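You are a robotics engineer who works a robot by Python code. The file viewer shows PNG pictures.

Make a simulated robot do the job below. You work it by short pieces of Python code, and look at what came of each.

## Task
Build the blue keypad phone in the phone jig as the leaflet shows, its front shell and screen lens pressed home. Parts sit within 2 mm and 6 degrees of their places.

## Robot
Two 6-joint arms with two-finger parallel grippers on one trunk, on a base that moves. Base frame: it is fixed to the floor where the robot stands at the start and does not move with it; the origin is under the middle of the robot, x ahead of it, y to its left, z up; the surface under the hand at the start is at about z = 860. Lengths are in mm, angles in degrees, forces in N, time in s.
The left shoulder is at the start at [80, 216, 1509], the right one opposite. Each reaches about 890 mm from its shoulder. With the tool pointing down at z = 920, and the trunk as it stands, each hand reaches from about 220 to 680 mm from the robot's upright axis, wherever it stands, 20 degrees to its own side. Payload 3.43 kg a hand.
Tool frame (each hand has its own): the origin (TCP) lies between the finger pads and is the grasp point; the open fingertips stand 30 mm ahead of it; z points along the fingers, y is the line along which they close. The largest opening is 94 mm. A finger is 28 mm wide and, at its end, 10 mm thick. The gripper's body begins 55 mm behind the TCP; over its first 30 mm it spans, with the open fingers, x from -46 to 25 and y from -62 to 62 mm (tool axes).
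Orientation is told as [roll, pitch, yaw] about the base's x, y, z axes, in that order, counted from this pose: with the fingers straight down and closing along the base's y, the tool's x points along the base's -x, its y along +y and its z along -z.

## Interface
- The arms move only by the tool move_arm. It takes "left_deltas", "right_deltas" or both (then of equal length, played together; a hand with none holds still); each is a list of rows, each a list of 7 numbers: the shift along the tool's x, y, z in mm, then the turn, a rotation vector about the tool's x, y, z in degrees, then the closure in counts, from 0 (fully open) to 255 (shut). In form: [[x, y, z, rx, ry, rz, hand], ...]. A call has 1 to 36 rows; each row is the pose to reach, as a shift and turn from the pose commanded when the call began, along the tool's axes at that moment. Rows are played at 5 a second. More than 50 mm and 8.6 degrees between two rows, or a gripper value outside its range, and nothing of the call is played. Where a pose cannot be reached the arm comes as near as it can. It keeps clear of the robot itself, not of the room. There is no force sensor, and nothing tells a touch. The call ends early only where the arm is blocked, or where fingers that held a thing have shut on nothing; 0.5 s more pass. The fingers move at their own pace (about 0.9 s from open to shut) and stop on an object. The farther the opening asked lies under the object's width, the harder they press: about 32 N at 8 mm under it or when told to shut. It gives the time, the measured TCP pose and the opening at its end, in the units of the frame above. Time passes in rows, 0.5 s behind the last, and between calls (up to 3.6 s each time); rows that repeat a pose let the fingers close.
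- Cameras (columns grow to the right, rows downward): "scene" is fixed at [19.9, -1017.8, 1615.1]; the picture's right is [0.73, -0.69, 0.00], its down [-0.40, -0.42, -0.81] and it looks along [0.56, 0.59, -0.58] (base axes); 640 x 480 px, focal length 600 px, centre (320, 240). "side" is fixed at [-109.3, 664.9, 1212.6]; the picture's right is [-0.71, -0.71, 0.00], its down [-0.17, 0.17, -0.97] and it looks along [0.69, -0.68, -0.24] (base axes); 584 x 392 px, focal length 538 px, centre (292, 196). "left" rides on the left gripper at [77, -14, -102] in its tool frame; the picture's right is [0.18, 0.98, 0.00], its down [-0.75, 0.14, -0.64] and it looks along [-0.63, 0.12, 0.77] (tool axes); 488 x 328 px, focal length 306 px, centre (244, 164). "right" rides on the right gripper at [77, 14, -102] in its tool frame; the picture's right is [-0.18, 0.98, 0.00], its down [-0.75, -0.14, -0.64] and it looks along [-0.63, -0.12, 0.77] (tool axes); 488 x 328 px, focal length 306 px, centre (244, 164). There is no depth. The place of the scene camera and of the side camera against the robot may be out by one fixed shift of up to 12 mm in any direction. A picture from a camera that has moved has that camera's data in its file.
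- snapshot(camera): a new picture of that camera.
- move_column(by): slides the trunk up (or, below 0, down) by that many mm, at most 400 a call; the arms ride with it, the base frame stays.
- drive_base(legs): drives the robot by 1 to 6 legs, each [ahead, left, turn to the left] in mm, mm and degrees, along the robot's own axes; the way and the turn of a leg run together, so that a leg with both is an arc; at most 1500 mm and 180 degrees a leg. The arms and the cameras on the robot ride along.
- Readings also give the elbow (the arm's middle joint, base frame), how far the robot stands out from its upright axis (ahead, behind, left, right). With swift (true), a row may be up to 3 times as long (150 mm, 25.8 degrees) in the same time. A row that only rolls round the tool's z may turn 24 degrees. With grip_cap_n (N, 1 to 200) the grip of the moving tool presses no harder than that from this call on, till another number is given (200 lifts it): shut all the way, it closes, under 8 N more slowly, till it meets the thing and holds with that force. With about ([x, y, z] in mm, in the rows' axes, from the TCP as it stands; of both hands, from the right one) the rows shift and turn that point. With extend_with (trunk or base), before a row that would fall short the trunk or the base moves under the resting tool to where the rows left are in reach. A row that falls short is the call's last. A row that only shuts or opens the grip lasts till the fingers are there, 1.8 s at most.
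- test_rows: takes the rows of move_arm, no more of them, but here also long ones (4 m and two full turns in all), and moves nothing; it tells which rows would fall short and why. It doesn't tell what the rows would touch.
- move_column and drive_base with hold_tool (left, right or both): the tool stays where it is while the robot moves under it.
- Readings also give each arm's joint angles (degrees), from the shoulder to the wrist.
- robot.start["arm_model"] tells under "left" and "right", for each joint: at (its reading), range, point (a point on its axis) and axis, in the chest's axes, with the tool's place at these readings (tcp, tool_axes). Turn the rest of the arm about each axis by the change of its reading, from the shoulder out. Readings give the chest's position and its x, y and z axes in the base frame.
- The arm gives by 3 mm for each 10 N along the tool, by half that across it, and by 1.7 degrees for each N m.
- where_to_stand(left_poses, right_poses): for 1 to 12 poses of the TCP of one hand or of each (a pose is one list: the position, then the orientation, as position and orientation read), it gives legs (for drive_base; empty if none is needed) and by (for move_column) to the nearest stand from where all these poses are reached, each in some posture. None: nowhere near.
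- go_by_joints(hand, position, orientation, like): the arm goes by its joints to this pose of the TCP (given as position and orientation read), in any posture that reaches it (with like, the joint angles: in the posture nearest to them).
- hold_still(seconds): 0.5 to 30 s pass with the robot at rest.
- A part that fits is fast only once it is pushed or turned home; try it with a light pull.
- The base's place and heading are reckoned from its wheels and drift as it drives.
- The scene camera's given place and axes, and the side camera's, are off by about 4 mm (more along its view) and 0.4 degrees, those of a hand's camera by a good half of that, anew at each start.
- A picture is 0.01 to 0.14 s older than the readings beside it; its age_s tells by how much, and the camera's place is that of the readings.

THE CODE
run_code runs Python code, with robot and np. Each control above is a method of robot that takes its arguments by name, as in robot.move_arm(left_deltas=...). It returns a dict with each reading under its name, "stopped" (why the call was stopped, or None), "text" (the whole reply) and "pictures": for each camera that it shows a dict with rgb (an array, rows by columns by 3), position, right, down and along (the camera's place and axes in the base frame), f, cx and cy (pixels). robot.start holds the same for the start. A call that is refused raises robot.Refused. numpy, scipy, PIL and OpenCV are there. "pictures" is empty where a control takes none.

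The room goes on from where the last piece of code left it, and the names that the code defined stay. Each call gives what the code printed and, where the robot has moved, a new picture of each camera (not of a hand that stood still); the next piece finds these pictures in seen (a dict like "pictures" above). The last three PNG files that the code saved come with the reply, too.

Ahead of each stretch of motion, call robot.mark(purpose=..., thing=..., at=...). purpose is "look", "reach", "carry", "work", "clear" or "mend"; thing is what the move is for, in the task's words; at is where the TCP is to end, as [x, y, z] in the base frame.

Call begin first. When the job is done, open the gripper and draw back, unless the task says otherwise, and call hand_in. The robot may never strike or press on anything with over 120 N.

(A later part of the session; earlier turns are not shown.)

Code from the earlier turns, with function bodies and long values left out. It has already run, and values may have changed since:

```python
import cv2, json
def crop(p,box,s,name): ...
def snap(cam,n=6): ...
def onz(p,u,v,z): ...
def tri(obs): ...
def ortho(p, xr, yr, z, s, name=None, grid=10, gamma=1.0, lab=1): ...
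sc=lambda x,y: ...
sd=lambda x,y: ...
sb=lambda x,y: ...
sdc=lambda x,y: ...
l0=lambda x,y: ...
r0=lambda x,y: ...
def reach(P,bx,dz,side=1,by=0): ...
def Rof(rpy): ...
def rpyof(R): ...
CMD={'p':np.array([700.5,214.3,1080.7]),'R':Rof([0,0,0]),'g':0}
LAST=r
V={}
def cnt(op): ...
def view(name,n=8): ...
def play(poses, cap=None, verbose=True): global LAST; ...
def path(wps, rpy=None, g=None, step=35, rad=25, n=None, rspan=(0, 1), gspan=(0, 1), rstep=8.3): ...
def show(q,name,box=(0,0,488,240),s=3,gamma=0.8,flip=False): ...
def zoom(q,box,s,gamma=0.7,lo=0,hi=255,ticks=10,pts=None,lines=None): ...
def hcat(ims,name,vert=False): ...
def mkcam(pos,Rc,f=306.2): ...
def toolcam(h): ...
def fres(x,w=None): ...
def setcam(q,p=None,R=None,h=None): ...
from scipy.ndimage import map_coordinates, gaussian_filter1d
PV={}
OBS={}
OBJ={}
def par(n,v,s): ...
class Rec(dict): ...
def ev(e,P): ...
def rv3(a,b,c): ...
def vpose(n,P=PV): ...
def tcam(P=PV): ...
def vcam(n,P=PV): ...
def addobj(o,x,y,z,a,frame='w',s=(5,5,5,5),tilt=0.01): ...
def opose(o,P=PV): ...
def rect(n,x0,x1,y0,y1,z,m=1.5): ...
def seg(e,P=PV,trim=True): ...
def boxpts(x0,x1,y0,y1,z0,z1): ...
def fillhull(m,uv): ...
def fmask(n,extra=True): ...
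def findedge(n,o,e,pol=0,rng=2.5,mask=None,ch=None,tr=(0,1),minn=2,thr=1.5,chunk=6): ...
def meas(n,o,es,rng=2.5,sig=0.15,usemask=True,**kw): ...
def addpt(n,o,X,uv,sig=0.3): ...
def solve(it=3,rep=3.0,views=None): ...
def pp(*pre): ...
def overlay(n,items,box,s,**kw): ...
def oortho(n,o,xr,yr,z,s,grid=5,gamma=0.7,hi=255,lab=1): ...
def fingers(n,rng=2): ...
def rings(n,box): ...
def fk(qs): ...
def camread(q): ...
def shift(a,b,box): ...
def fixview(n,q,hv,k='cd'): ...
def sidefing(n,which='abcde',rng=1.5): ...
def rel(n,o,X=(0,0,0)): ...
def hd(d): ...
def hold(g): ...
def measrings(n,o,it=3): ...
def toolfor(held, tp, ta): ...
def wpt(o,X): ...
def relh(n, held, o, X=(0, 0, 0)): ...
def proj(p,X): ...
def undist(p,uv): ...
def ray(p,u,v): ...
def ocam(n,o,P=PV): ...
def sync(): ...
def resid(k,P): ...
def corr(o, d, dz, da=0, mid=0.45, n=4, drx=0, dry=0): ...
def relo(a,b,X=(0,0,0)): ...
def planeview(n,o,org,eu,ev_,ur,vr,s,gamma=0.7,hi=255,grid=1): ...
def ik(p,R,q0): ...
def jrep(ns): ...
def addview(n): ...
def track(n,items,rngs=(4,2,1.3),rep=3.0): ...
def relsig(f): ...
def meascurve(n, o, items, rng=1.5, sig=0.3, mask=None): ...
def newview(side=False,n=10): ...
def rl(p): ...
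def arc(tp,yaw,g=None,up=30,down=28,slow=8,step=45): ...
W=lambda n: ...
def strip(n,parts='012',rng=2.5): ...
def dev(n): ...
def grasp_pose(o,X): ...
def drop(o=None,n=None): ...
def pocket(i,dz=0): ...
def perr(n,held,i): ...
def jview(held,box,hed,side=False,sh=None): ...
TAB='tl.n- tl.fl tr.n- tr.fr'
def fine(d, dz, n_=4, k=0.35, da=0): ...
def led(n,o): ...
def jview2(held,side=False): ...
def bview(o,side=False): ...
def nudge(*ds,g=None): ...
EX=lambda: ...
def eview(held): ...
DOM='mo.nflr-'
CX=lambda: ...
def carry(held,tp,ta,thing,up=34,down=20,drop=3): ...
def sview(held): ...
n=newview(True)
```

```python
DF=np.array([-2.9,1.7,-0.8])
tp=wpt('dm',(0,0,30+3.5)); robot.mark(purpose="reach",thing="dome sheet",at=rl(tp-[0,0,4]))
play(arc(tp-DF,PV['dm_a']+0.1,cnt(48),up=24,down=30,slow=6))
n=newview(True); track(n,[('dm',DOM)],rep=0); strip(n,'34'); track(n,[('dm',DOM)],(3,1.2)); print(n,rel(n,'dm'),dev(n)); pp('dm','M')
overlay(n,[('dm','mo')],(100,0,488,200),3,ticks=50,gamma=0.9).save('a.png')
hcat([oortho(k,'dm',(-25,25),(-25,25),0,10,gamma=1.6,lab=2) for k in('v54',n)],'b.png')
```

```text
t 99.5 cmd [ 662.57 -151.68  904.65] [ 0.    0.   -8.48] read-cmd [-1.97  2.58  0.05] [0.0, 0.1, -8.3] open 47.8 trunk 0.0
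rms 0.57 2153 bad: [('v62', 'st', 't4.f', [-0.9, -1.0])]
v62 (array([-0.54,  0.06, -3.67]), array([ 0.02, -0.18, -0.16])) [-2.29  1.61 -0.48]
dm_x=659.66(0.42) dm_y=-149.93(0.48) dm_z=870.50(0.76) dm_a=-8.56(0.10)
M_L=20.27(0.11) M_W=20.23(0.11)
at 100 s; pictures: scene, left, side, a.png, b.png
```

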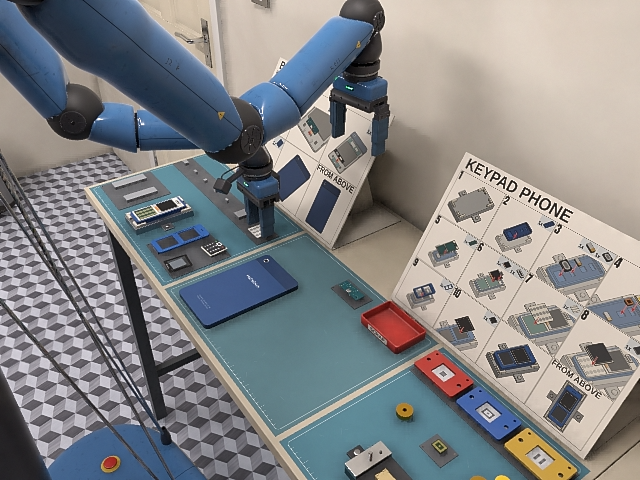

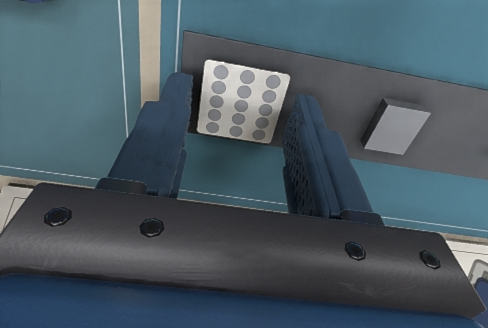

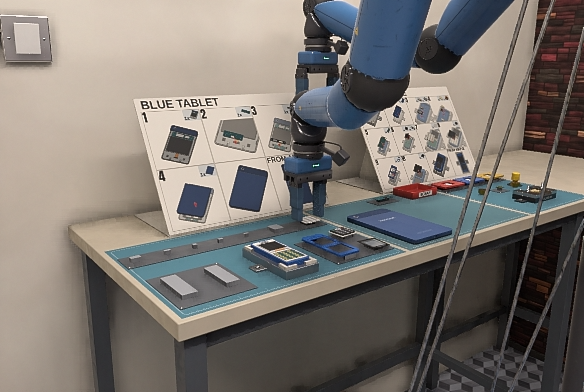

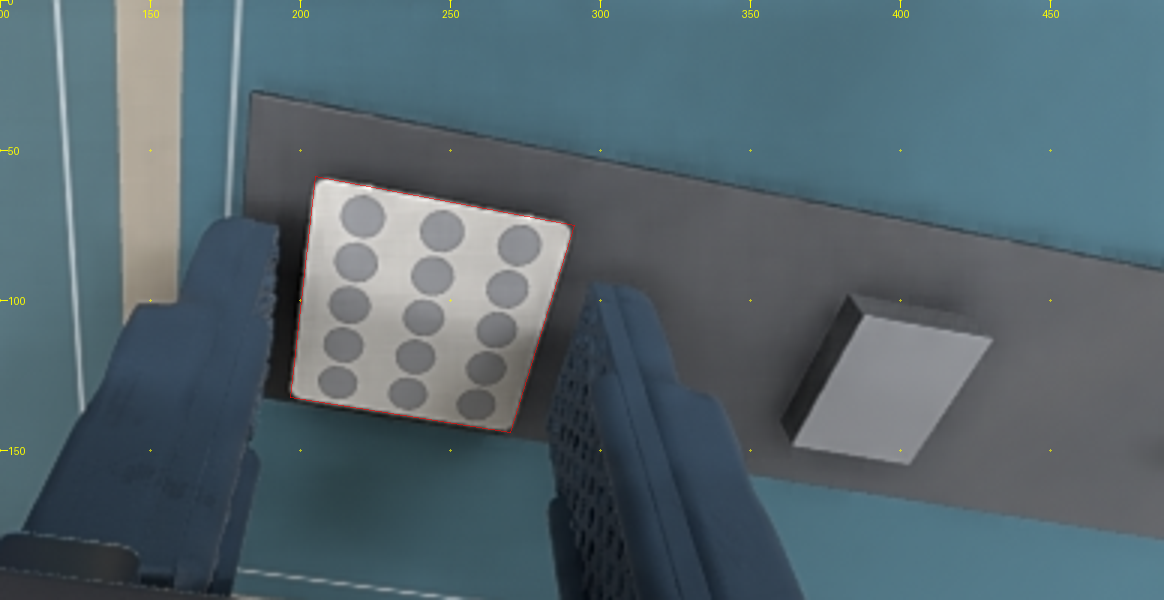

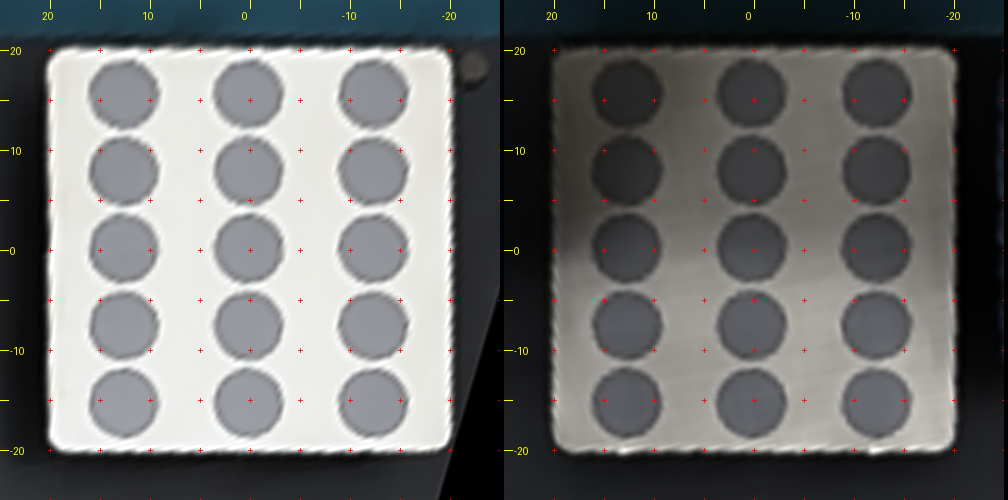

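```python
par('M_px',7.8,1); par('M_py',12.55,0.06); par('M_H',1.2,0.5); par('M_W',20.15,0.06); par('M_L',20.15,0.06); rect('mb','-M_L','M_L','-M_W','M_W','-M_H',3); DOM='mo.flr- mb.n-'
def measdots(n,o,it=3):
    c=ocam(n,o); y=np.log(V[n]['f32'][...,:2].mean(2)+5).astype(np.float32); fm=fmask(n,OBJ[o]!='t'); k=0
    th=np.linspace(0,2*np.pi,24,endpoint=False); rr=np.arange(2.2,4.2,0.05); dirs=np.stack([np.cos(th),np.sin(th),0*th],1)
    for i in range(-2,3):
        for j in(-1,0,1):
            E=('%d*M_px'%i,'%d*M_py'%j,0); X=seg((E,))[0]; ok=True
            for _ in range(it):
                uv=proj(c,X+dirs[:,None]*rr[None,:,None])
                if uv[...,1].min()<1 or uv[...,0].min()<1 or uv[...,0].max()>487 or uv[...,1].max()>327 or fm[uv[...,1].astype(int),uv[...,0].astype(int)].any(): ok=False;break
                pr=cv2.remap(y,(uv[...,0]-.5).astype(np.float32),(uv[...,1]-.5).astype(np.float32),cv2.INTER_CUBIC)
                r=rr[gaussian_filter1d(pr,4,axis=1,order=1,mode='nearest').argmax(1)]
                co=np.linalg.lstsq(np.c_[dirs[:,:2],np.ones(24)],r,rcond=None)[0]; X=X+[co[0],co[1],0]
            if ok and r.std()<0.2: addpt(n,o,E,proj(c,X),0.12); k+=1
    return k
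_mr=measrings
def measrings(n,o): return measdots(n,o) if o.startswith('dm') else _mr(n,o)
drop('dm'); OBS.pop((n,'st','t4.f'),None)
for k in('v53','v54',n): print(measdots(k,'dm'),meas(k,'dm',DOM if k==n else 'mo.fr- mb.nl-',1.5))
c=ocam(n,'world'); cs=np.array([onz(c,u,v,868.6) for u,v in((388,104.7),(431,112.7),(403,154.7),(363.7,148.3))]); addobj('ts6',*cs.mean(0),-8.6); par('ts6_z',868.55,0.15); par('U6_l',np.linalg.norm(cs[0]-cs[3])/2,1); par('U6_w',np.linalg.norm(cs[0]-cs[1])/2,1); rect('u6','-U6_l','U6_l','-U6_w','U6_w',0,1)
meas(n,'ts6','u6.nflr-',1.5); solve(views=[n]); pp('dm','M'); d,a=rel(n,'dm'); print(d,a)
e=(DF-dev(n))*0.5
play(path([hd([d[0],d[1],d[2]-1.0])-e],None,cnt(46),n=3))
n=newview(); track(n,[('ts6','u6.nflr-'),('dm',DOM),('dm','rings')],(3,2,1.2)); d,a=rel(n,'dm'); print(n,d,a,dev(n))
```

```text
15 []
15 []
15 []
rms 0.58 2197 bad: []
dm_x=659.80(0.27) dm_y=-149.72(0.27) dm_z=870.43(0.38) dm_a=-8.57(0.06)
M_L=20.17(0.04) M_W=20.19(0.04) M_px=7.72(0.02) M_py=12.46(0.03) M_H=0.40(0.12)
[-0.55  0.23 -3.35] [-0.02 -0.19 -0.16]
t 100.6 cmd [ 662.43 -151.41  900.26] [ 0.    0.   -8.48] read-cmd [-2.23  2.11  0.14] [0.0, 0.2, -8.3] open 45.0 trunk 0.0
rms 0.58 2220 bad: []
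v63 [-0.24 -0.02  1.57] [-0.03 -0.22 -0.15] [-2.23  1.66 -1.41]
at 101 s; pictures: scene, left, side
```

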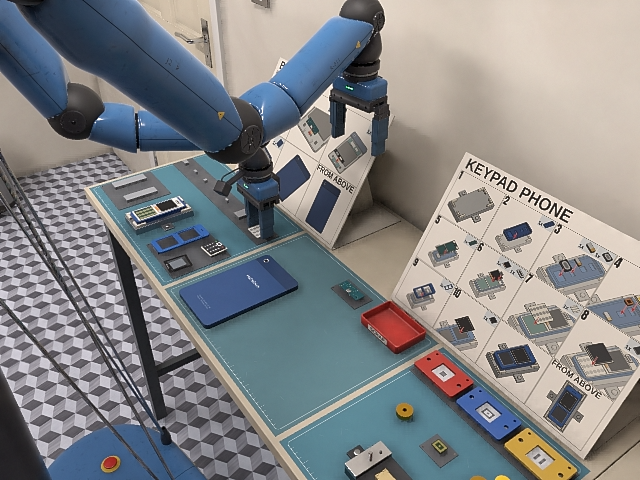

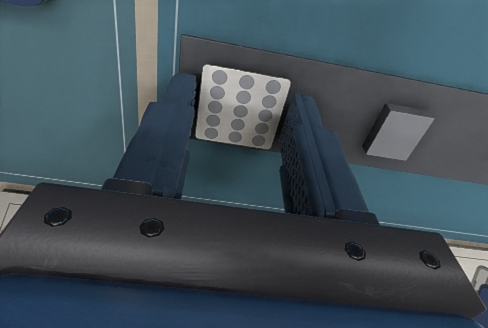

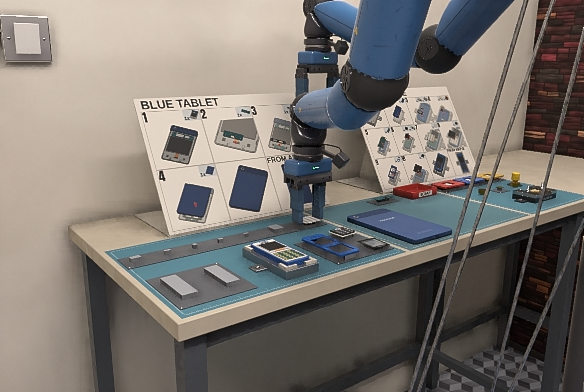

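```python
play(hold(255),cap=8)
n=newview(); track(n,[('ts6','u6.nflr-')],(2,1.2),rep=0); d,a=rel(n,'dm'); addobj('dm1',d[0],0.08,d[2],0,'t',s=(1,0.1,0.6,0.3),tilt=2)
track(n,[('dm1','rings'),('dm1','mo.f- mb.n-')],(2,1.2)); pp('dm1')
assert 38<LAST['left_opening']<41 and abs(PV['dm1_ry'])<3 and abs(PV['dm1_rx'])<3
DX=lambda:(PV['B_a']+PV['B_b'])/2
DJ=np.array([-2.65,2.0,-0.4])
carry('dm1',wpt('bm',(DX(),0,PV['dm1_z']+0.7+2.8)),PV['bm_a'],"dome sheet")
JIG4='gnr.rf- enl.r- enr.l- '+TAB
def dview(held,th=1.2,bo='bm'):
    n=newview(); V[n]['occ']=[(held,(-20,20,-20,20,-th,0))] if held else []
    track(n,[(bo,'bo.n-'),('sc2','ci.nflr+'),('jig',JIG4)],(3,1.5,1.2),rep=0)
    if held:
        if held.startswith('dm'): measdots(n,held)
        solve(2,views=[n]); d,a=relh(n,held,bo,(0,0,-th)); d[0]-=DX(); print(n,d,a,dev(n)); return n,d,a
    return n
par('sc2_rx',0,0.1); par('sc2_ry',0,0.1)
n,d,a=dview('dm1')
overlay(n,[('dm1','mo'),('bm','b1 bo'),('sc2','ci')],(150,0,350,200),4,ticks=50,gamma=0.9).save('a.png')
```

```text
t 101.4 cmd [ 662.43 -151.41  900.26] [ 0.    0.   -8.48] read-cmd [-2.73  2.11  0.34] [0.0, 0.2, -8.3] open 39.9 trunk 0.0
rms 0.58 2241 bad: []
dm1_x=0.27(0.18) dm1_y=0.15(0.04) dm1_z=1.50(0.30) dm1_a=0.01(0.09) dm1_rx=-0.04(0.21) dm1_ry=-0.18(0.21)
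t 104.7 cmd [507.97  58.88 919.25] [ 0.03  0.03 -8.4 ] read-cmd [-2.87  2.72  0.05] [0.0, 0.2, -8.3] open 39.9 trunk 0.0
rms 0.58 2264 bad: []
v65 [ 0.07 -0.51  4.06] [-0.07 -0.03  0.17] [-2.61  1.54 -0.09]
at 105 s; pictures: scene, left, side, a.png
```

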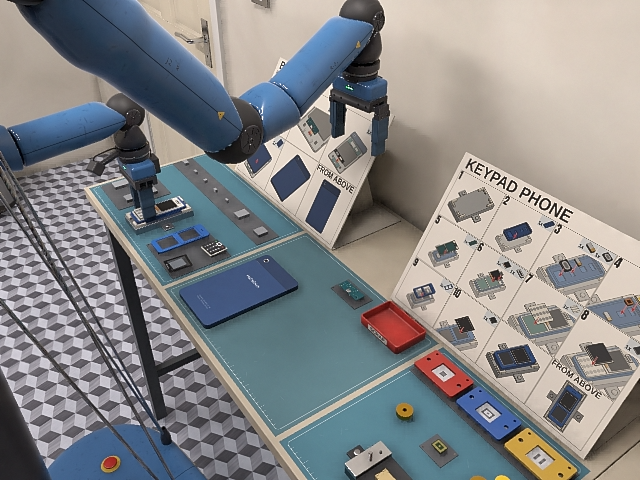

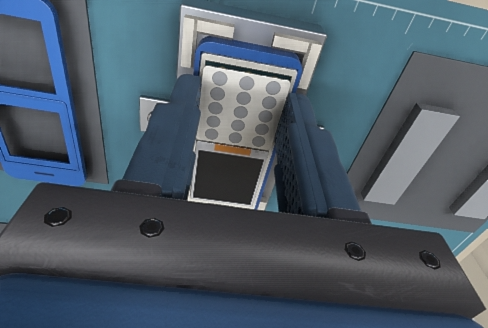

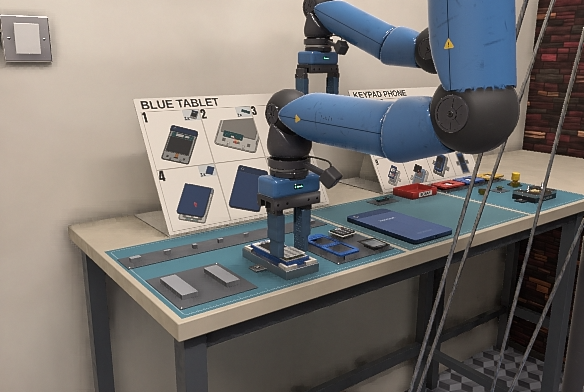

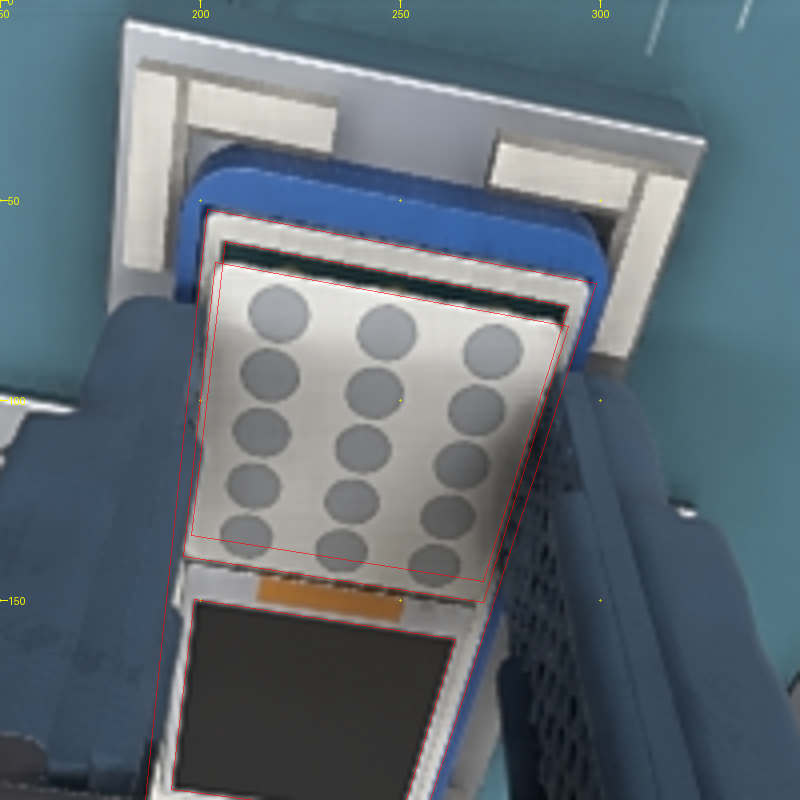

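```python
meas(n,'bm','b1.n+',1.5,usemask=False); solve(2,rep=0)
play(fine(d,-2.8,4,k=0.4,da=0.1))
n,d,a=dview('dm1')
```

```text
t 105.7 cmd [508.01  59.2  916.57] [ 0.03  0.03 -8.5 ] read-cmd [-2.81  3.3   0.33] [0.0, 0.2, -8.3] open 39.9 trunk 0.0
rms 0.58 2287 bad: []
v66 [0.25 0.53 1.17] [-0.04 -0.04  0.15] [-2.35  2.22 -0.33]
at 106 s; pictures: scene, left, side
```

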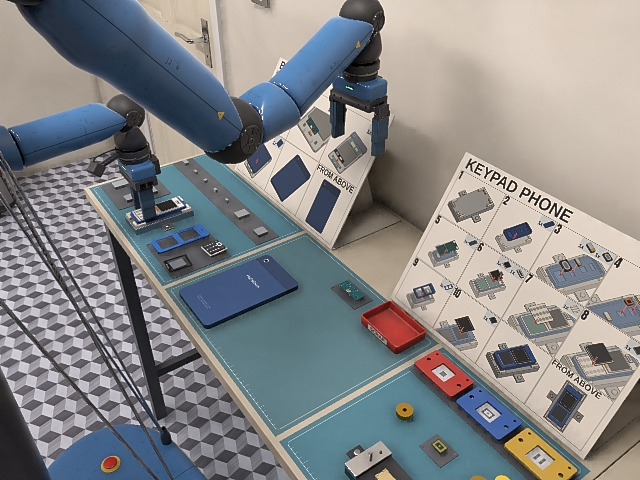

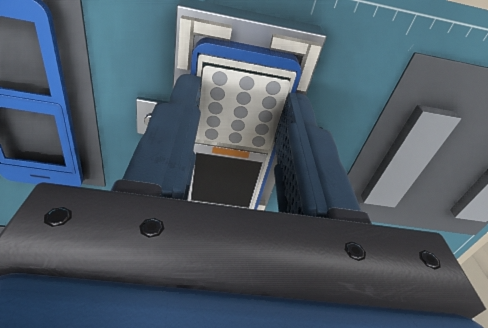

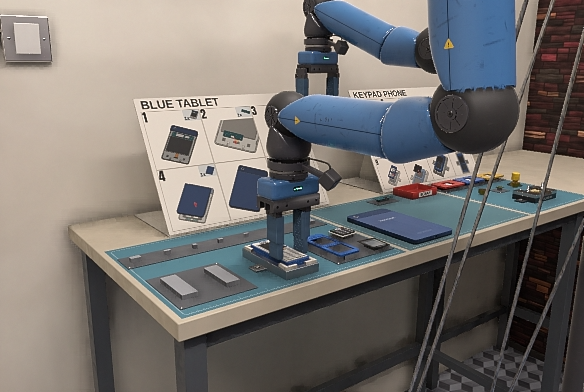

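```python
play(nudge((-0.2,-0.45,-0.25)))
n,d,a=dview('dm1')
def dome_release():
    global n
    play(hold(cnt(47))); n=dview(None); addobj('dm2',*wpt('bm',(DX(),0,-0.3)),PV['bm_a'],tilt=4); track(n,[('dm2','rings')],(2,1.2)); print(relo('dm2','bm'),DX())
    overlay(n,[('bm','bo')],(180,45,320,175),6,ticks=50,gamma=1).save('a.png')
if abs(d[0])<0.33 and abs(d[1])<0.33: dome_release()
```

```text
t 105.9 cmd [507.75  58.79 916.32] [ 0.03  0.03 -8.5 ] read-cmd [-2.55  3.71  0.58] [0.0, 0.2, -8.3] open 39.9 trunk 0.0
rms 0.58 2309 bad: []
v67 [0.23 0.51 1.14] [-0.05 -0.05  0.15] [-2.13  2.64 -0.11]
at 106 s; pictures: scene, side
```

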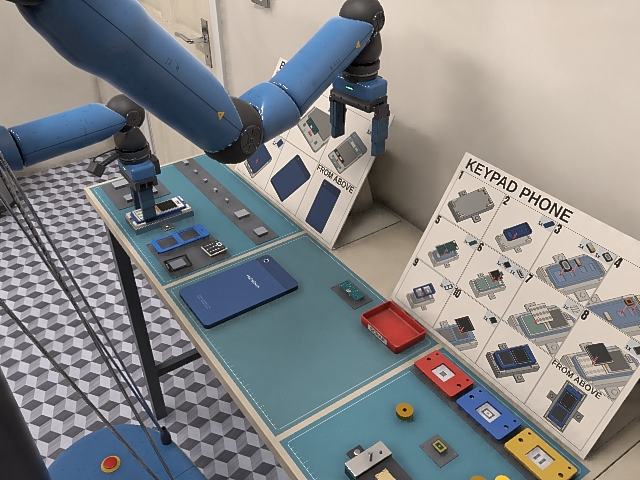

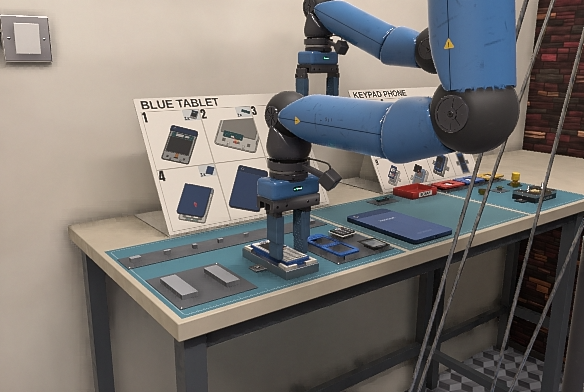

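```python
drop(n=n)
play(nudge((0,-0.1,0.05),(0,-0.12,0.05),(0,-0.12,0.05)))
n,d,a=dview('dm1')
if abs(d[0])<0.33 and abs(d[1])<0.33: dome_release()
```

```text
t 106.6 cmd [507.73  58.67 916.37] [ 0.03  0.03 -8.5 ] read-cmd [-3.13  2.83  0.43] [0.0, 0.2, -8.3] open 39.9 trunk 0.0
rms 0.58 2309 bad: []
v68 [-0.22 -0.29  1.18] [-0.03 -0.05  0.15] [-2.66  2.02 -0.12]
t 107.2 cmd [507.73  58.67 916.37] [ 0.03  0.03 -8.5 ] read-cmd [-3.13  2.83  0.03] [0.0, 0.2, -8.3] open 46.7 trunk 0.0
rms 0.58 2331 bad: []
(array([-29.78,  -0.25,   0.06]), array([-0.  , -0.1 , -0.15])) -29.347390014559437
at 107 s; pictures: scene, left, side, a.png
```

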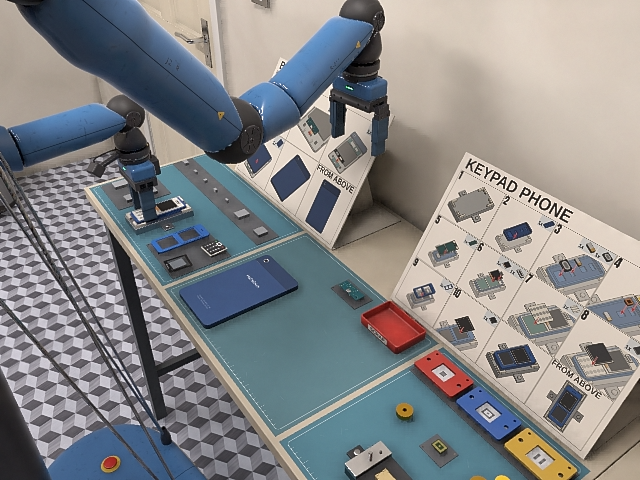

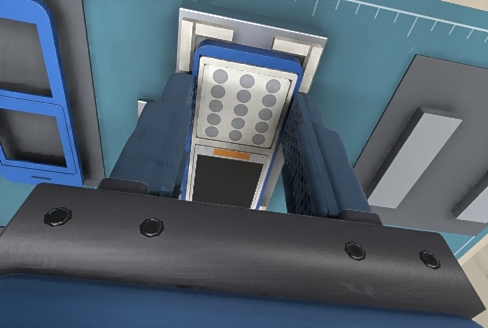

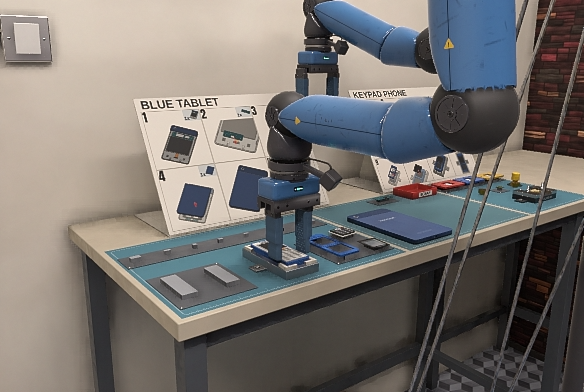

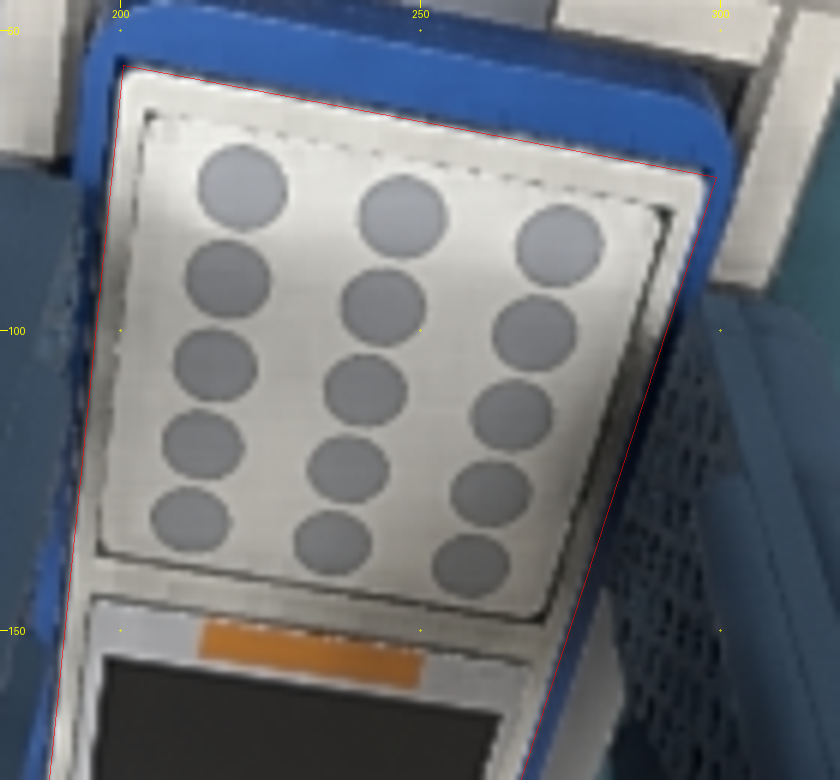

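```python
par('dm2_rx',0,0.1); par('dm2_ry',0,0.1)
DK=np.array([-2.7,1.9,-0.6])
tp=np.array([549,-134,872.5+30+8]); robot.mark(purpose="reach",thing="keypad",at=rl(tp-[0,0,10]))
play(arc(tp-DK,-3.5,cnt(49),up=24,down=24,slow=6,step=40))
n=newview(True,16)
addobj('kp',549,-134,872.5,-3.5); addobj('fs',515.5,-57.3,873,-8.5)
show(V[n],'a.png',(100,0,488,200),3.4,gamma=0.7)
hcat([oortho(n,'kp',(-27,27),(-27,27),0,12,gamma=0.6,lab=2),zoom(V['d0'],(325,222,362,243),18)],'b.png')
hcat([oortho(k,'fs',(-68,68),(-32,34),0,5.5,gamma=0.7,lab=2) for k in('v65','v45',n)],'c.png')
```

```text
t 110.1 cmd [ 551.7 -135.9  911.1] [ 0.   0.  -3.5] read-cmd [-2.9  3.2 -0.6] [0.1, 0.1, -3.6] open 49.9 trunk 0.0
at 110 s; pictures: scene, left, side, a.png, b.png, c.png
```

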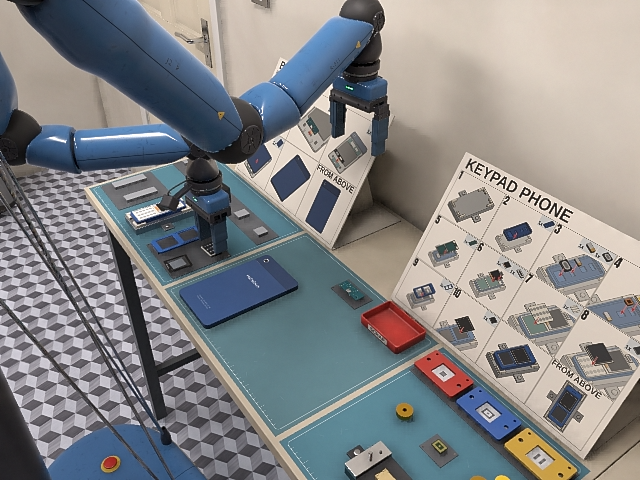

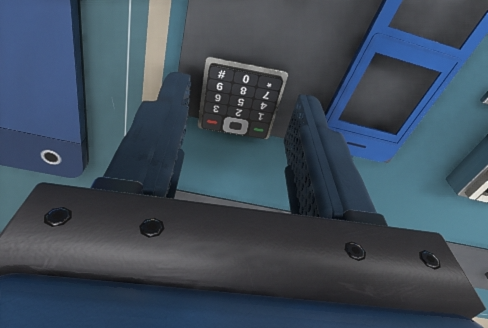

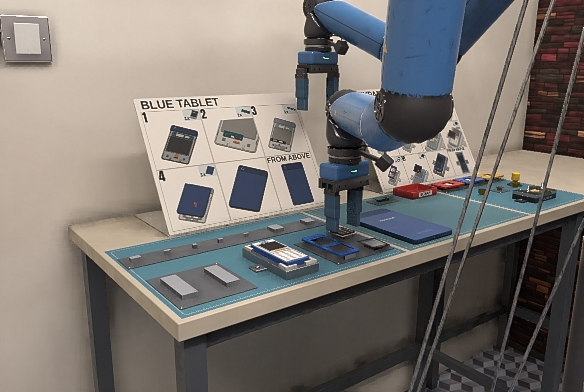

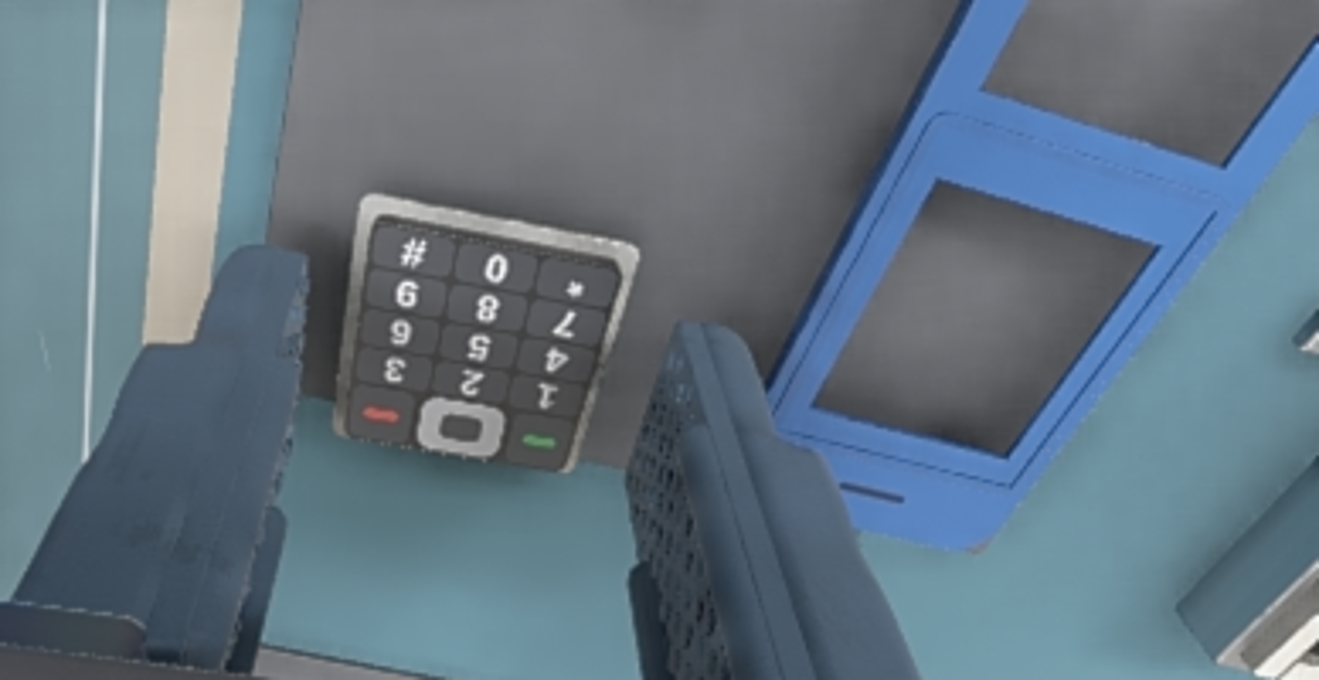

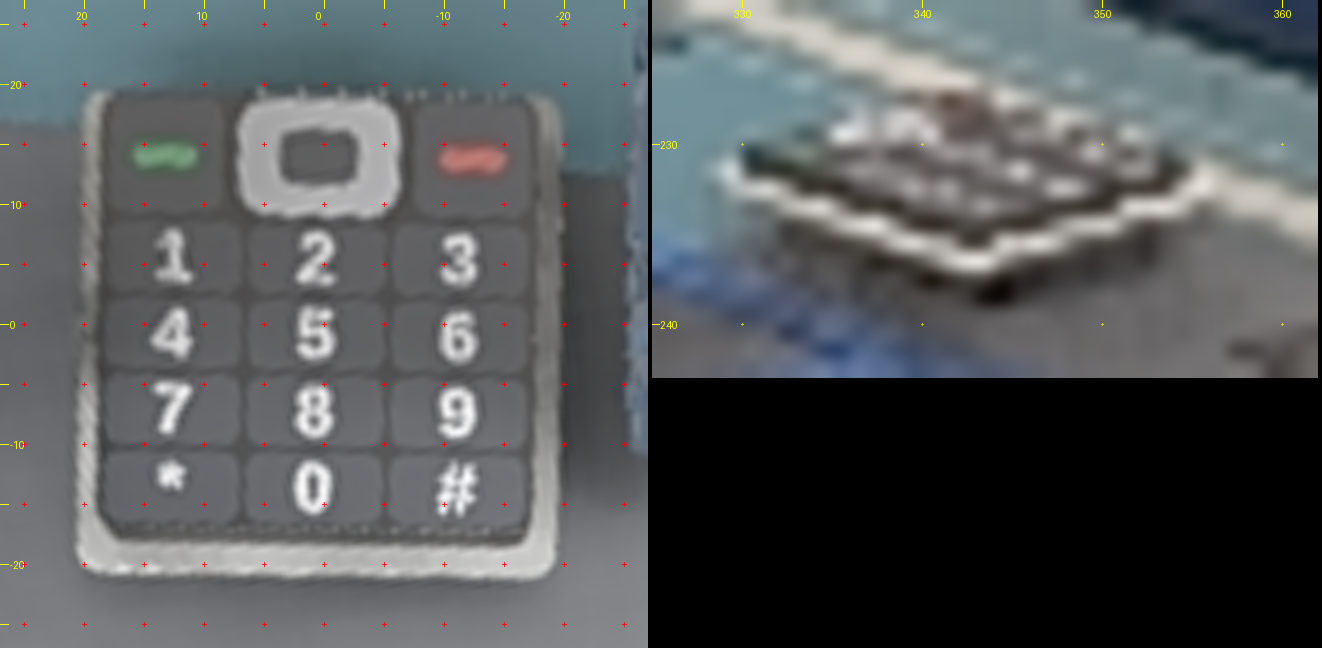

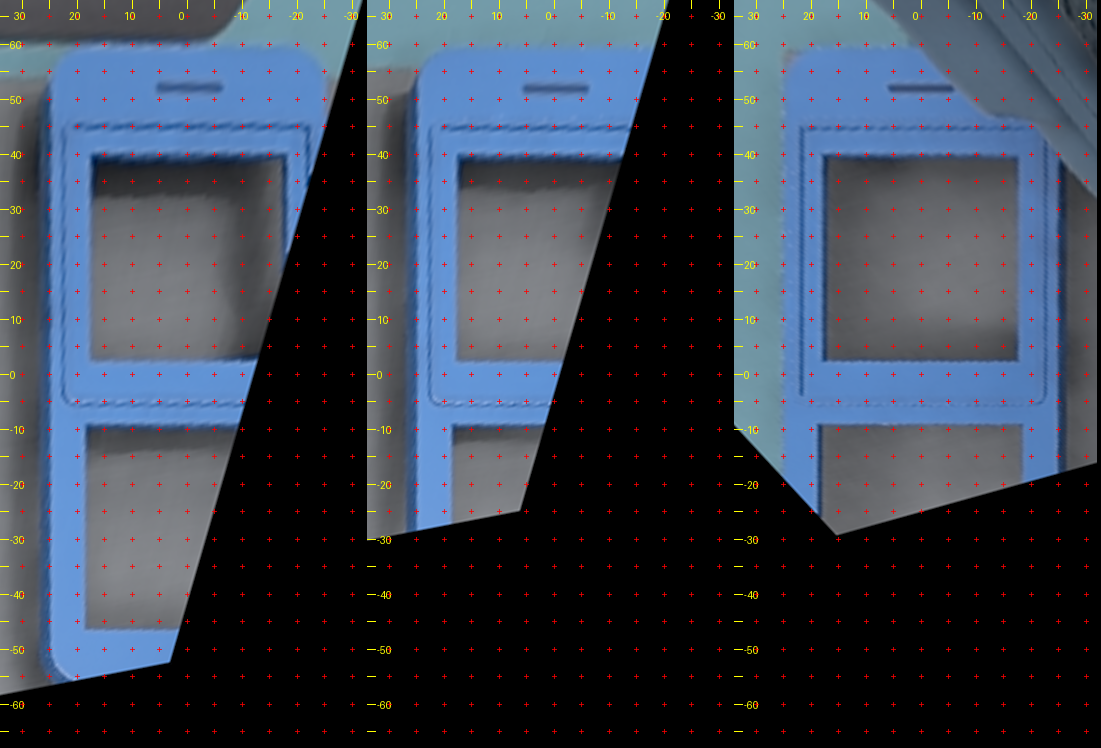

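```python
for k,v in dict(F_L=58,F_W=25,F_a=-47.6,F_b=-10.3,F_w=18.5,F_c=1.3,F_e=38.5,F_w2=17.7,F_H=4.5,F_t=1.5,F_rn=-6.8,F_rf=44,F_rw=22.3,Q_l=18,Q_w=18,Q_h=3,Q_L=20.1,Q_nx=13.3,Q_nl=4.8,Q_nw=6.8).items(): par(k,v,1.5)
par('Q_L',20.12,0.08); par('F_L',58.1,0.15); par('F_W',25.03,0.1)
addobj('fs',516.8,-57.5,873,-8.5)
rect('fo','-F_L','F_L','-F_W','F_W',0,7); rect('fb','-F_L','F_L','-F_W','F_W','-F_H',7); rect('fk','F_a','F_b','-F_w','F_w',0,2); rect('fw','F_c','F_e','-F_w2','F_w2',0,2); rect('fr','F_rn','F_rf','-F_rw','F_rw',0,4)
FS='fo.f fo.l- fk.nflr fw.nflr'
def measfs(k,o='fs',rng=2,es=None):
    meas(k,o,es or 'fo.fl- fk.nflr+ fw.nflr+',rng,ch=(-0.3,-0.2,1))
FV='v5 v7 v11 v15 v18 v31 v42 v45 v56 v61 v65 v69'.split()
for r_ in(2.5,1.3):
    for k in FV: measfs(k,rng=r_)
    measfs(n,rng=r_,es='fo.flr- fk.flr+ fw.nflr+'); solve(2,rep=0)
solve(1,views=FV+[n]); pp('fs','F')
addobj('kp',549,-133.5,873,-4.2)
rect('qf','-Q_L','Q_L','-Q_L','Q_L','-Q_h',3); rect('qg','-Q_L','Q_L','-Q_L','Q_L','-Q_h-0.4',3); rect('qb','-Q_l','Q_l','-Q_l','Q_l',0,3); rect('qc','-Q_l','Q_l','-Q_l','Q_l','-Q_h',3); rect('qn','Q_nx-Q_nl','Q_nx+Q_nl','-Q_nw','Q_nw',0,2.5)
KP='qf.lr- qg.n- qc.n+ qb.lr+ qb.f qn.nlr-'
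for r_ in(2,1.2): print(meas(n,'kp',KP,r_,usemask=False)); solve(2,rep=0)
meas(n,'jig','jp.f jb.r',1.5); solve(views=[n]); pp('kp','Q'); print(rel(n,'kp'),dev(n))
overlay(n,[('kp','qf qb qn')],(190,48,300,150),8,ticks=50,gamma=0.6).save('a.png')
```

```text
rms 0.57 2424 bad: []
fs_x=516.77(0.26) fs_y=-57.63(0.20) fs_z=873.02(0.22) fs_a=-8.60(0.05)
F_L=58.11(0.15) F_W=24.99(0.04) F_a=-47.80(0.21) F_b=-10.57(0.18) F_w=18.67(0.04) F_c=0.93(0.17) F_e=38.42(0.16) F_w2=17.84(0.04) F_H=4.50(1.50) F_t=1.50(1.50) F_rn=-6.80(1.50) F_rf=44.00(1.50) F_rw=22.30(1.50)
[]
[]
rms 0.57 2436 bad: []
kp_x=548.77(0.40) kp_y=-133.87(0.29) kp_z=874.72(0.68) kp_a=-4.34(0.17)
Q_l=17.98(0.09) Q_w=18.00(1.50) Q_h=3.34(0.25) Q_L=20.12(0.08) Q_nx=12.98(1.06) Q_nl=5.12(1.06) Q_nw=6.57(0.08)
(array([ 0.51, -0.22, -5.73]), array([-0.06, -0.14, -0.68])) [-3.33  2.24 -0.65]
at 110 s; pictures: a.png
```

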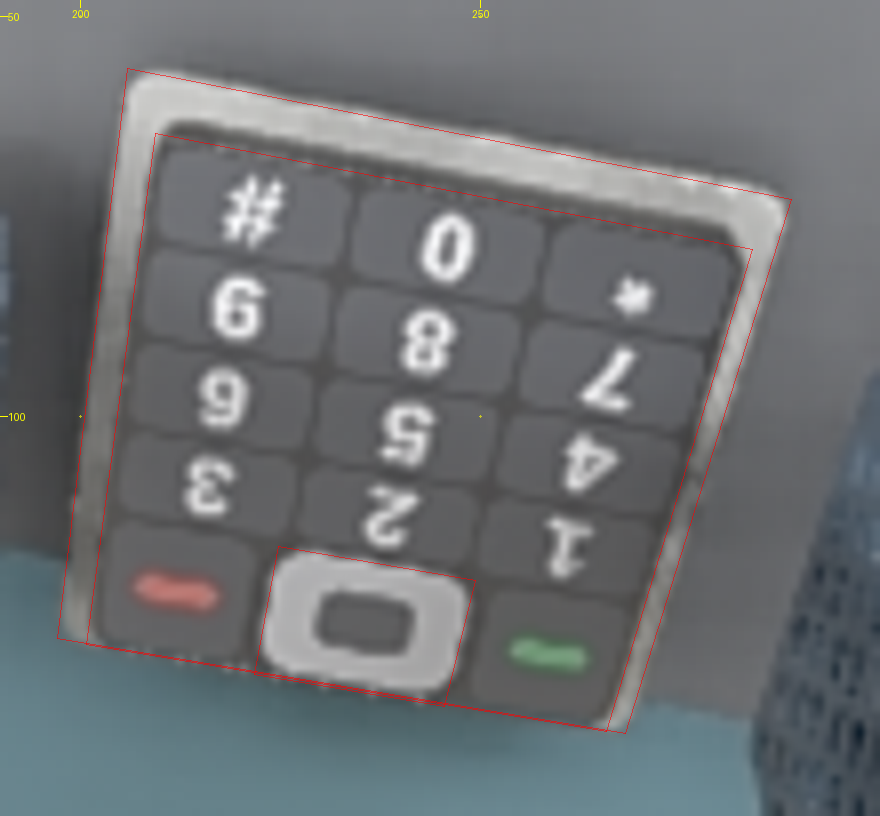

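```python
c=ocam('d0','world'); ck=ocam(n,'world')
print([tri([(c,*s_),(ck,*h_)])[0] for s_,h_ in (((343,236.6),(288.3,73.2)),((329,231.6),(268,139)),((342.3,228.3),(212,121.8)))], 'fs',proj(ocam('d0','fs'),[[PV['F_b'],-PV['F_w'],0],[PV['F_e'],-PV['F_w2'],0]]))
hcat([overlay('d0',[('fs','fo fw fk'),('kp','qf')],(298,222,362,258),16)],'a.png')
d,a=rel(n,'kp'); e=(DK-dev(n))*0.5; dz=869.25-(vpose(n)[0][2]-30)
play(path([hd([d[0],d[1],dz])-e],rpyof(CMD['R'])+[0,0,a[2]],cnt(46),n=4))
FS2='fo.flr- fk.flr+ fw.nflr+'
n=newview(True)
for r_ in(3,2,1.2): measfs(n,rng=r_,es=FS2); meas(n,'kp',KP,r_,usemask=False); solve(2,rep=0)
solve(1,views=[n]); print(n,rel(n,'kp'),dev(n),'pad z',vpose(n)[0][2]-30); pp('kp','Q')
```

```text
[array([ 530.94, -112.24,  870.56]), array([ 570.16, -115.44,  871.14]), array([ 562.  , -147.38,  872.67])] fs [[341.48 243.22]
 [324.34 236.59]]
t 111.3 cmd [ 551.88 -135.98  899.88] [ 0.    0.   -4.18] read-cmd [-2.08  3.48 -0.18] [0.1, 0.1, -4.1] open 46.9 trunk 0.0
rms 0.57 2455 bad: []
v71 (array([0.62, 0.38, 5.34]), array([-0.1 , -0.15, -0.15])) [-3.61  1.85 -0.64] pad z 869.2405128572557
kp_x=548.85(0.37) kp_y=-133.75(0.26) kp_z=874.58(0.59) kp_a=-4.33(0.12)
Q_l=17.99(0.08) Q_w=18.00(1.50) Q_h=3.33(0.17) Q_L=20.12(0.08) Q_nx=12.98(1.06) Q_nl=5.12(1.06) Q_nw=6.57(0.06)
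at 111 s; pictures: scene, left, side, a.png
```

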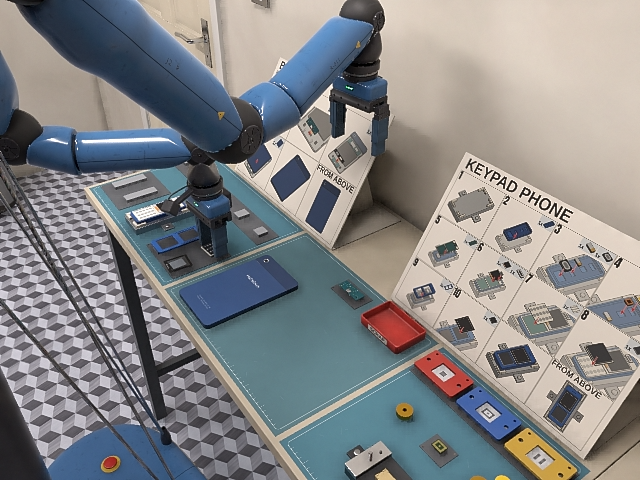

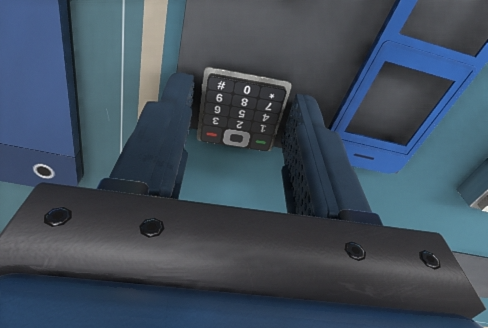

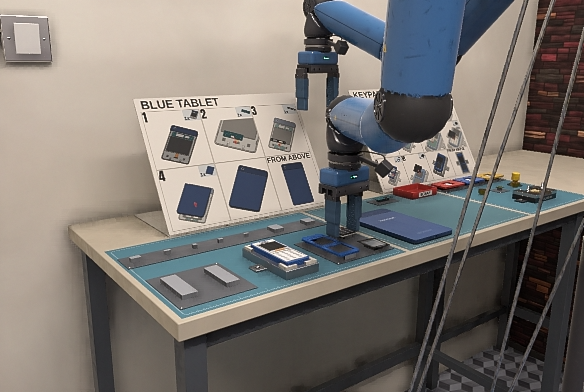

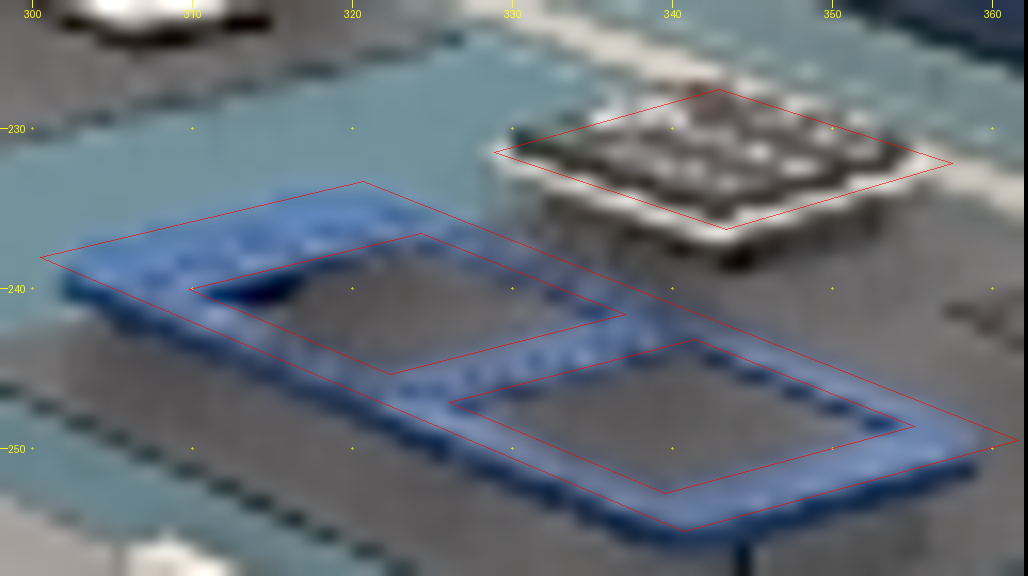

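```python
par('Q_L',20.2,0.05); par('kp_z',873.7,0.5)
play(hold(255),cap=8)
n=newview()
for r_ in(2,1.2): measfs(n,rng=r_,es=FS2); solve(2,rep=0)
d,a=rel(n,'kp'); addobj('kp1',d[0],0.08,d[2],0,'t',s=(1,0.1,0.3,0.3),tilt=1); KP1='qg.n- qc.n+ qb.f qn.nlr- qb.l+'
for r_ in(2,1.2): meas(n,'kp1',KP1,r_,usemask=False); solve(2,rep=0)
pp('kp','kp1','Q'); KH=PV['kp_z']-868.55; print(KH)
assert 38<LAST['left_opening']<41
carry('kp1',wpt('bm',(DX()+0.1,-0.2,KH+3)),PV['bm_a']+0.1,"keypad")
def kview(held=True):
    n=newview(True); V[n]['occ']=[('kp1',(-20,20,-20,20,-5,0))] if held else [('bm',(-50,-9,-20,20,0,5.5))]
    track(n,[('bm','bo.n-'),('sc2','ci.flr+'),('jig',JIG4)],(3,1.5,1.2),rep=0)
    if held:
        meas(n,'kp1','qc.n+ qn.nlr- qb.l+ qb.f',1.2,usemask=False); solve(2,views=[n]); d,a=relh(n,'kp1','bm',(0,0,-KH)); d[0]-=DX(); print(n,d,a,dev(n)); return n,d,a
    return n
n,d,a=kview()
rect('qh','-20','20','-20','20',-KH)
overlay(n,[('kp1','qh'),('bm','b1')],(180,40,320,170),7,ticks=50,gamma=0.9).save('a.png')
```

```text
t 112.4 cmd [ 551.88 -135.98  899.88] [ 0.    0.   -4.18] read-cmd [-1.58  3.38 -0.08] [0.1, 0.1, -4.1] open 40.1 trunk 0.0
kp_x=549.28(0.24) kp_y=-133.60(0.24) kp_z=873.94(0.31) kp_a=-4.32(0.12)
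kp1_x=0.62(0.16) kp1_y=0.04(0.06) kp1_z=4.56(0.25) kp1_a=0.02(0.20) kp1_rx=-0.30(0.51) kp1_ry=0.16(0.42)
Q_l=18.04(0.05) Q_w=18.00(1.50) Q_h=3.40(0.16) Q_L=20.22(0.04) Q_nx=13.00(1.06) Q_nl=5.10(1.06) Q_nw=6.59(0.04)
5.385218593738159
t 115.1 cmd [507.63  58.8  919.59] [ 0.21 -0.21 -8.3 ] read-cmd [-3.13  2.2  -0.59] [0.2, -0.2, -8.5] open 40.1 trunk 0.0
rms 0.58 2484 bad: [('v73', 'kp1', 'qb.f', [0.7, 0.8])]
v73 [0.14 0.12 2.86] [-0.22  0.02  0.12] [-2.54  2.38 -0.63]
at 115 s; pictures: scene, left, side, a.png
```

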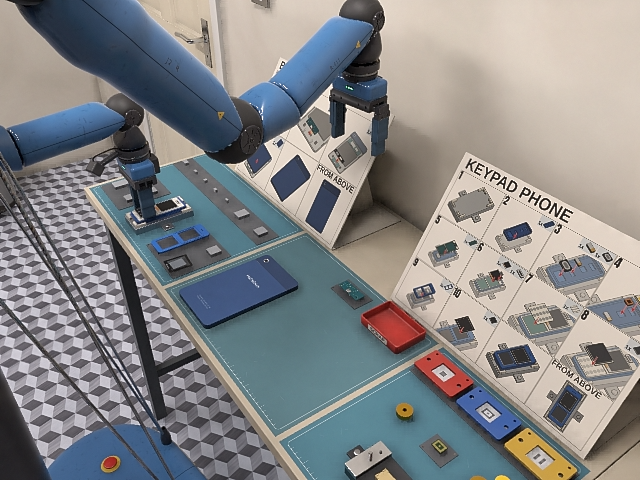

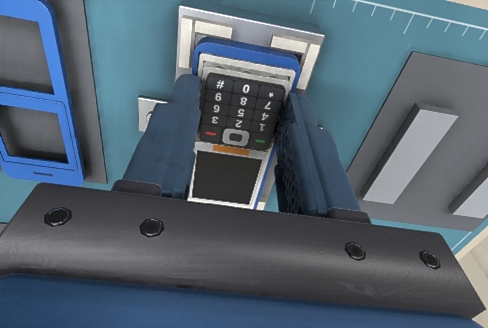

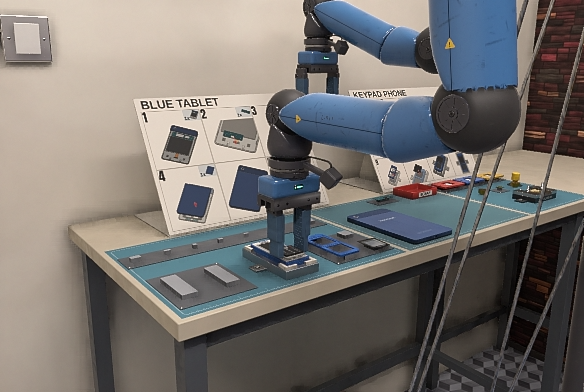

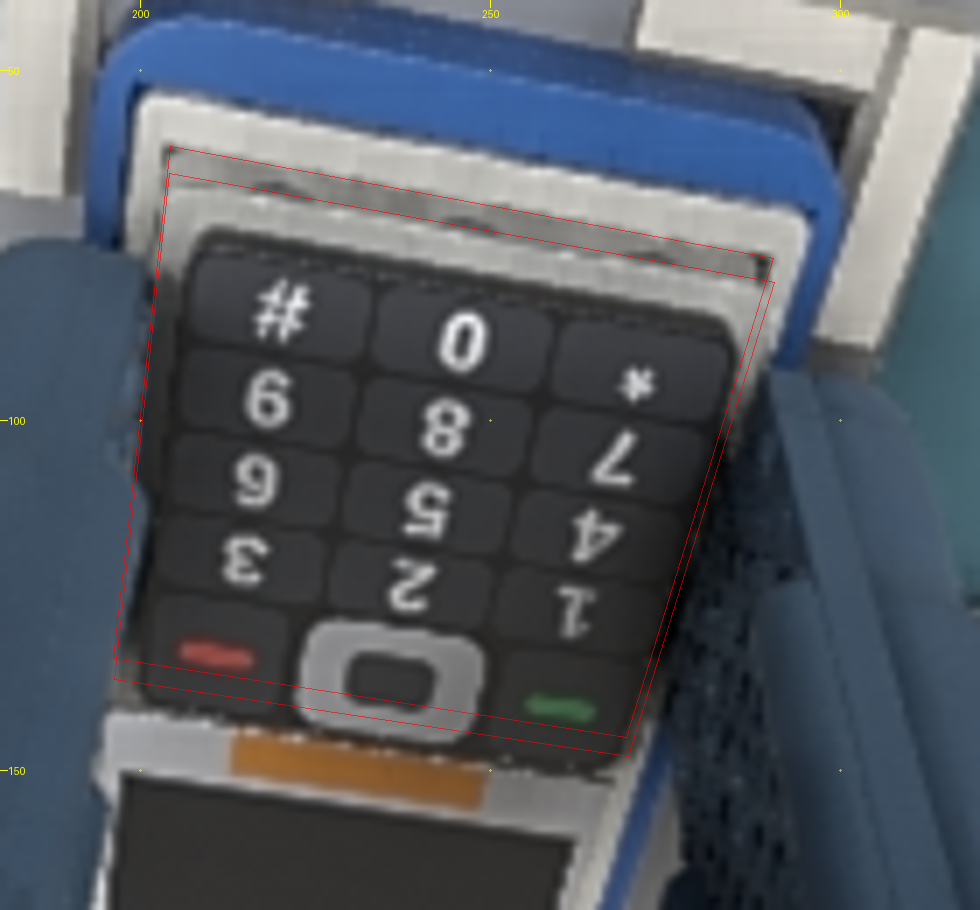

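```python
OBS.pop((n,'kp1','qb.f'))
play(fine(d+[0.0,0.2,0],-(d[2]-0.15),4,k=0.45))
n,d,a=kview()
def key_release():
    global n
    play(hold(cnt(48))); n=kview(False); addobj('kp2',*wpt('bm',(DX(),0,KH)),PV['bm_a'],tilt=1); par('kp2_z',PV['kp2_z'],0.3)
    for r_ in(2,1.2): meas(n,'kp2','qc.n+ qn.nlr- qb.lr+',r_,usemask=False); solve(2,rep=0)
    print(relo('kp2','bm'),DX(),relo('kp2','sn')[0])
    overlay(n,[('bm','b1')],(180,45,320,175),6,ticks=50,gamma=0.9).save('a.png')
if abs(d[0]-0.05)<0.35 and abs(d[1]+0.2)<0.35 and d[2]<0.9: key_release()
```

```text
t 116.3 cmd [507.5   58.67 916.78] [ 0.21 -0.21 -8.3 ] read-cmd [-3.3   2.43 -0.58] [0.2, -0.2, -8.5] open 40.1 trunk 0.0
rms 0.57 2495 bad: []
v74 [-0.54 -0.03  0.06] [-0.09  0.27  0.17] [-3.08  2.46 -0.6 ]
at 116 s; pictures: scene, side
```

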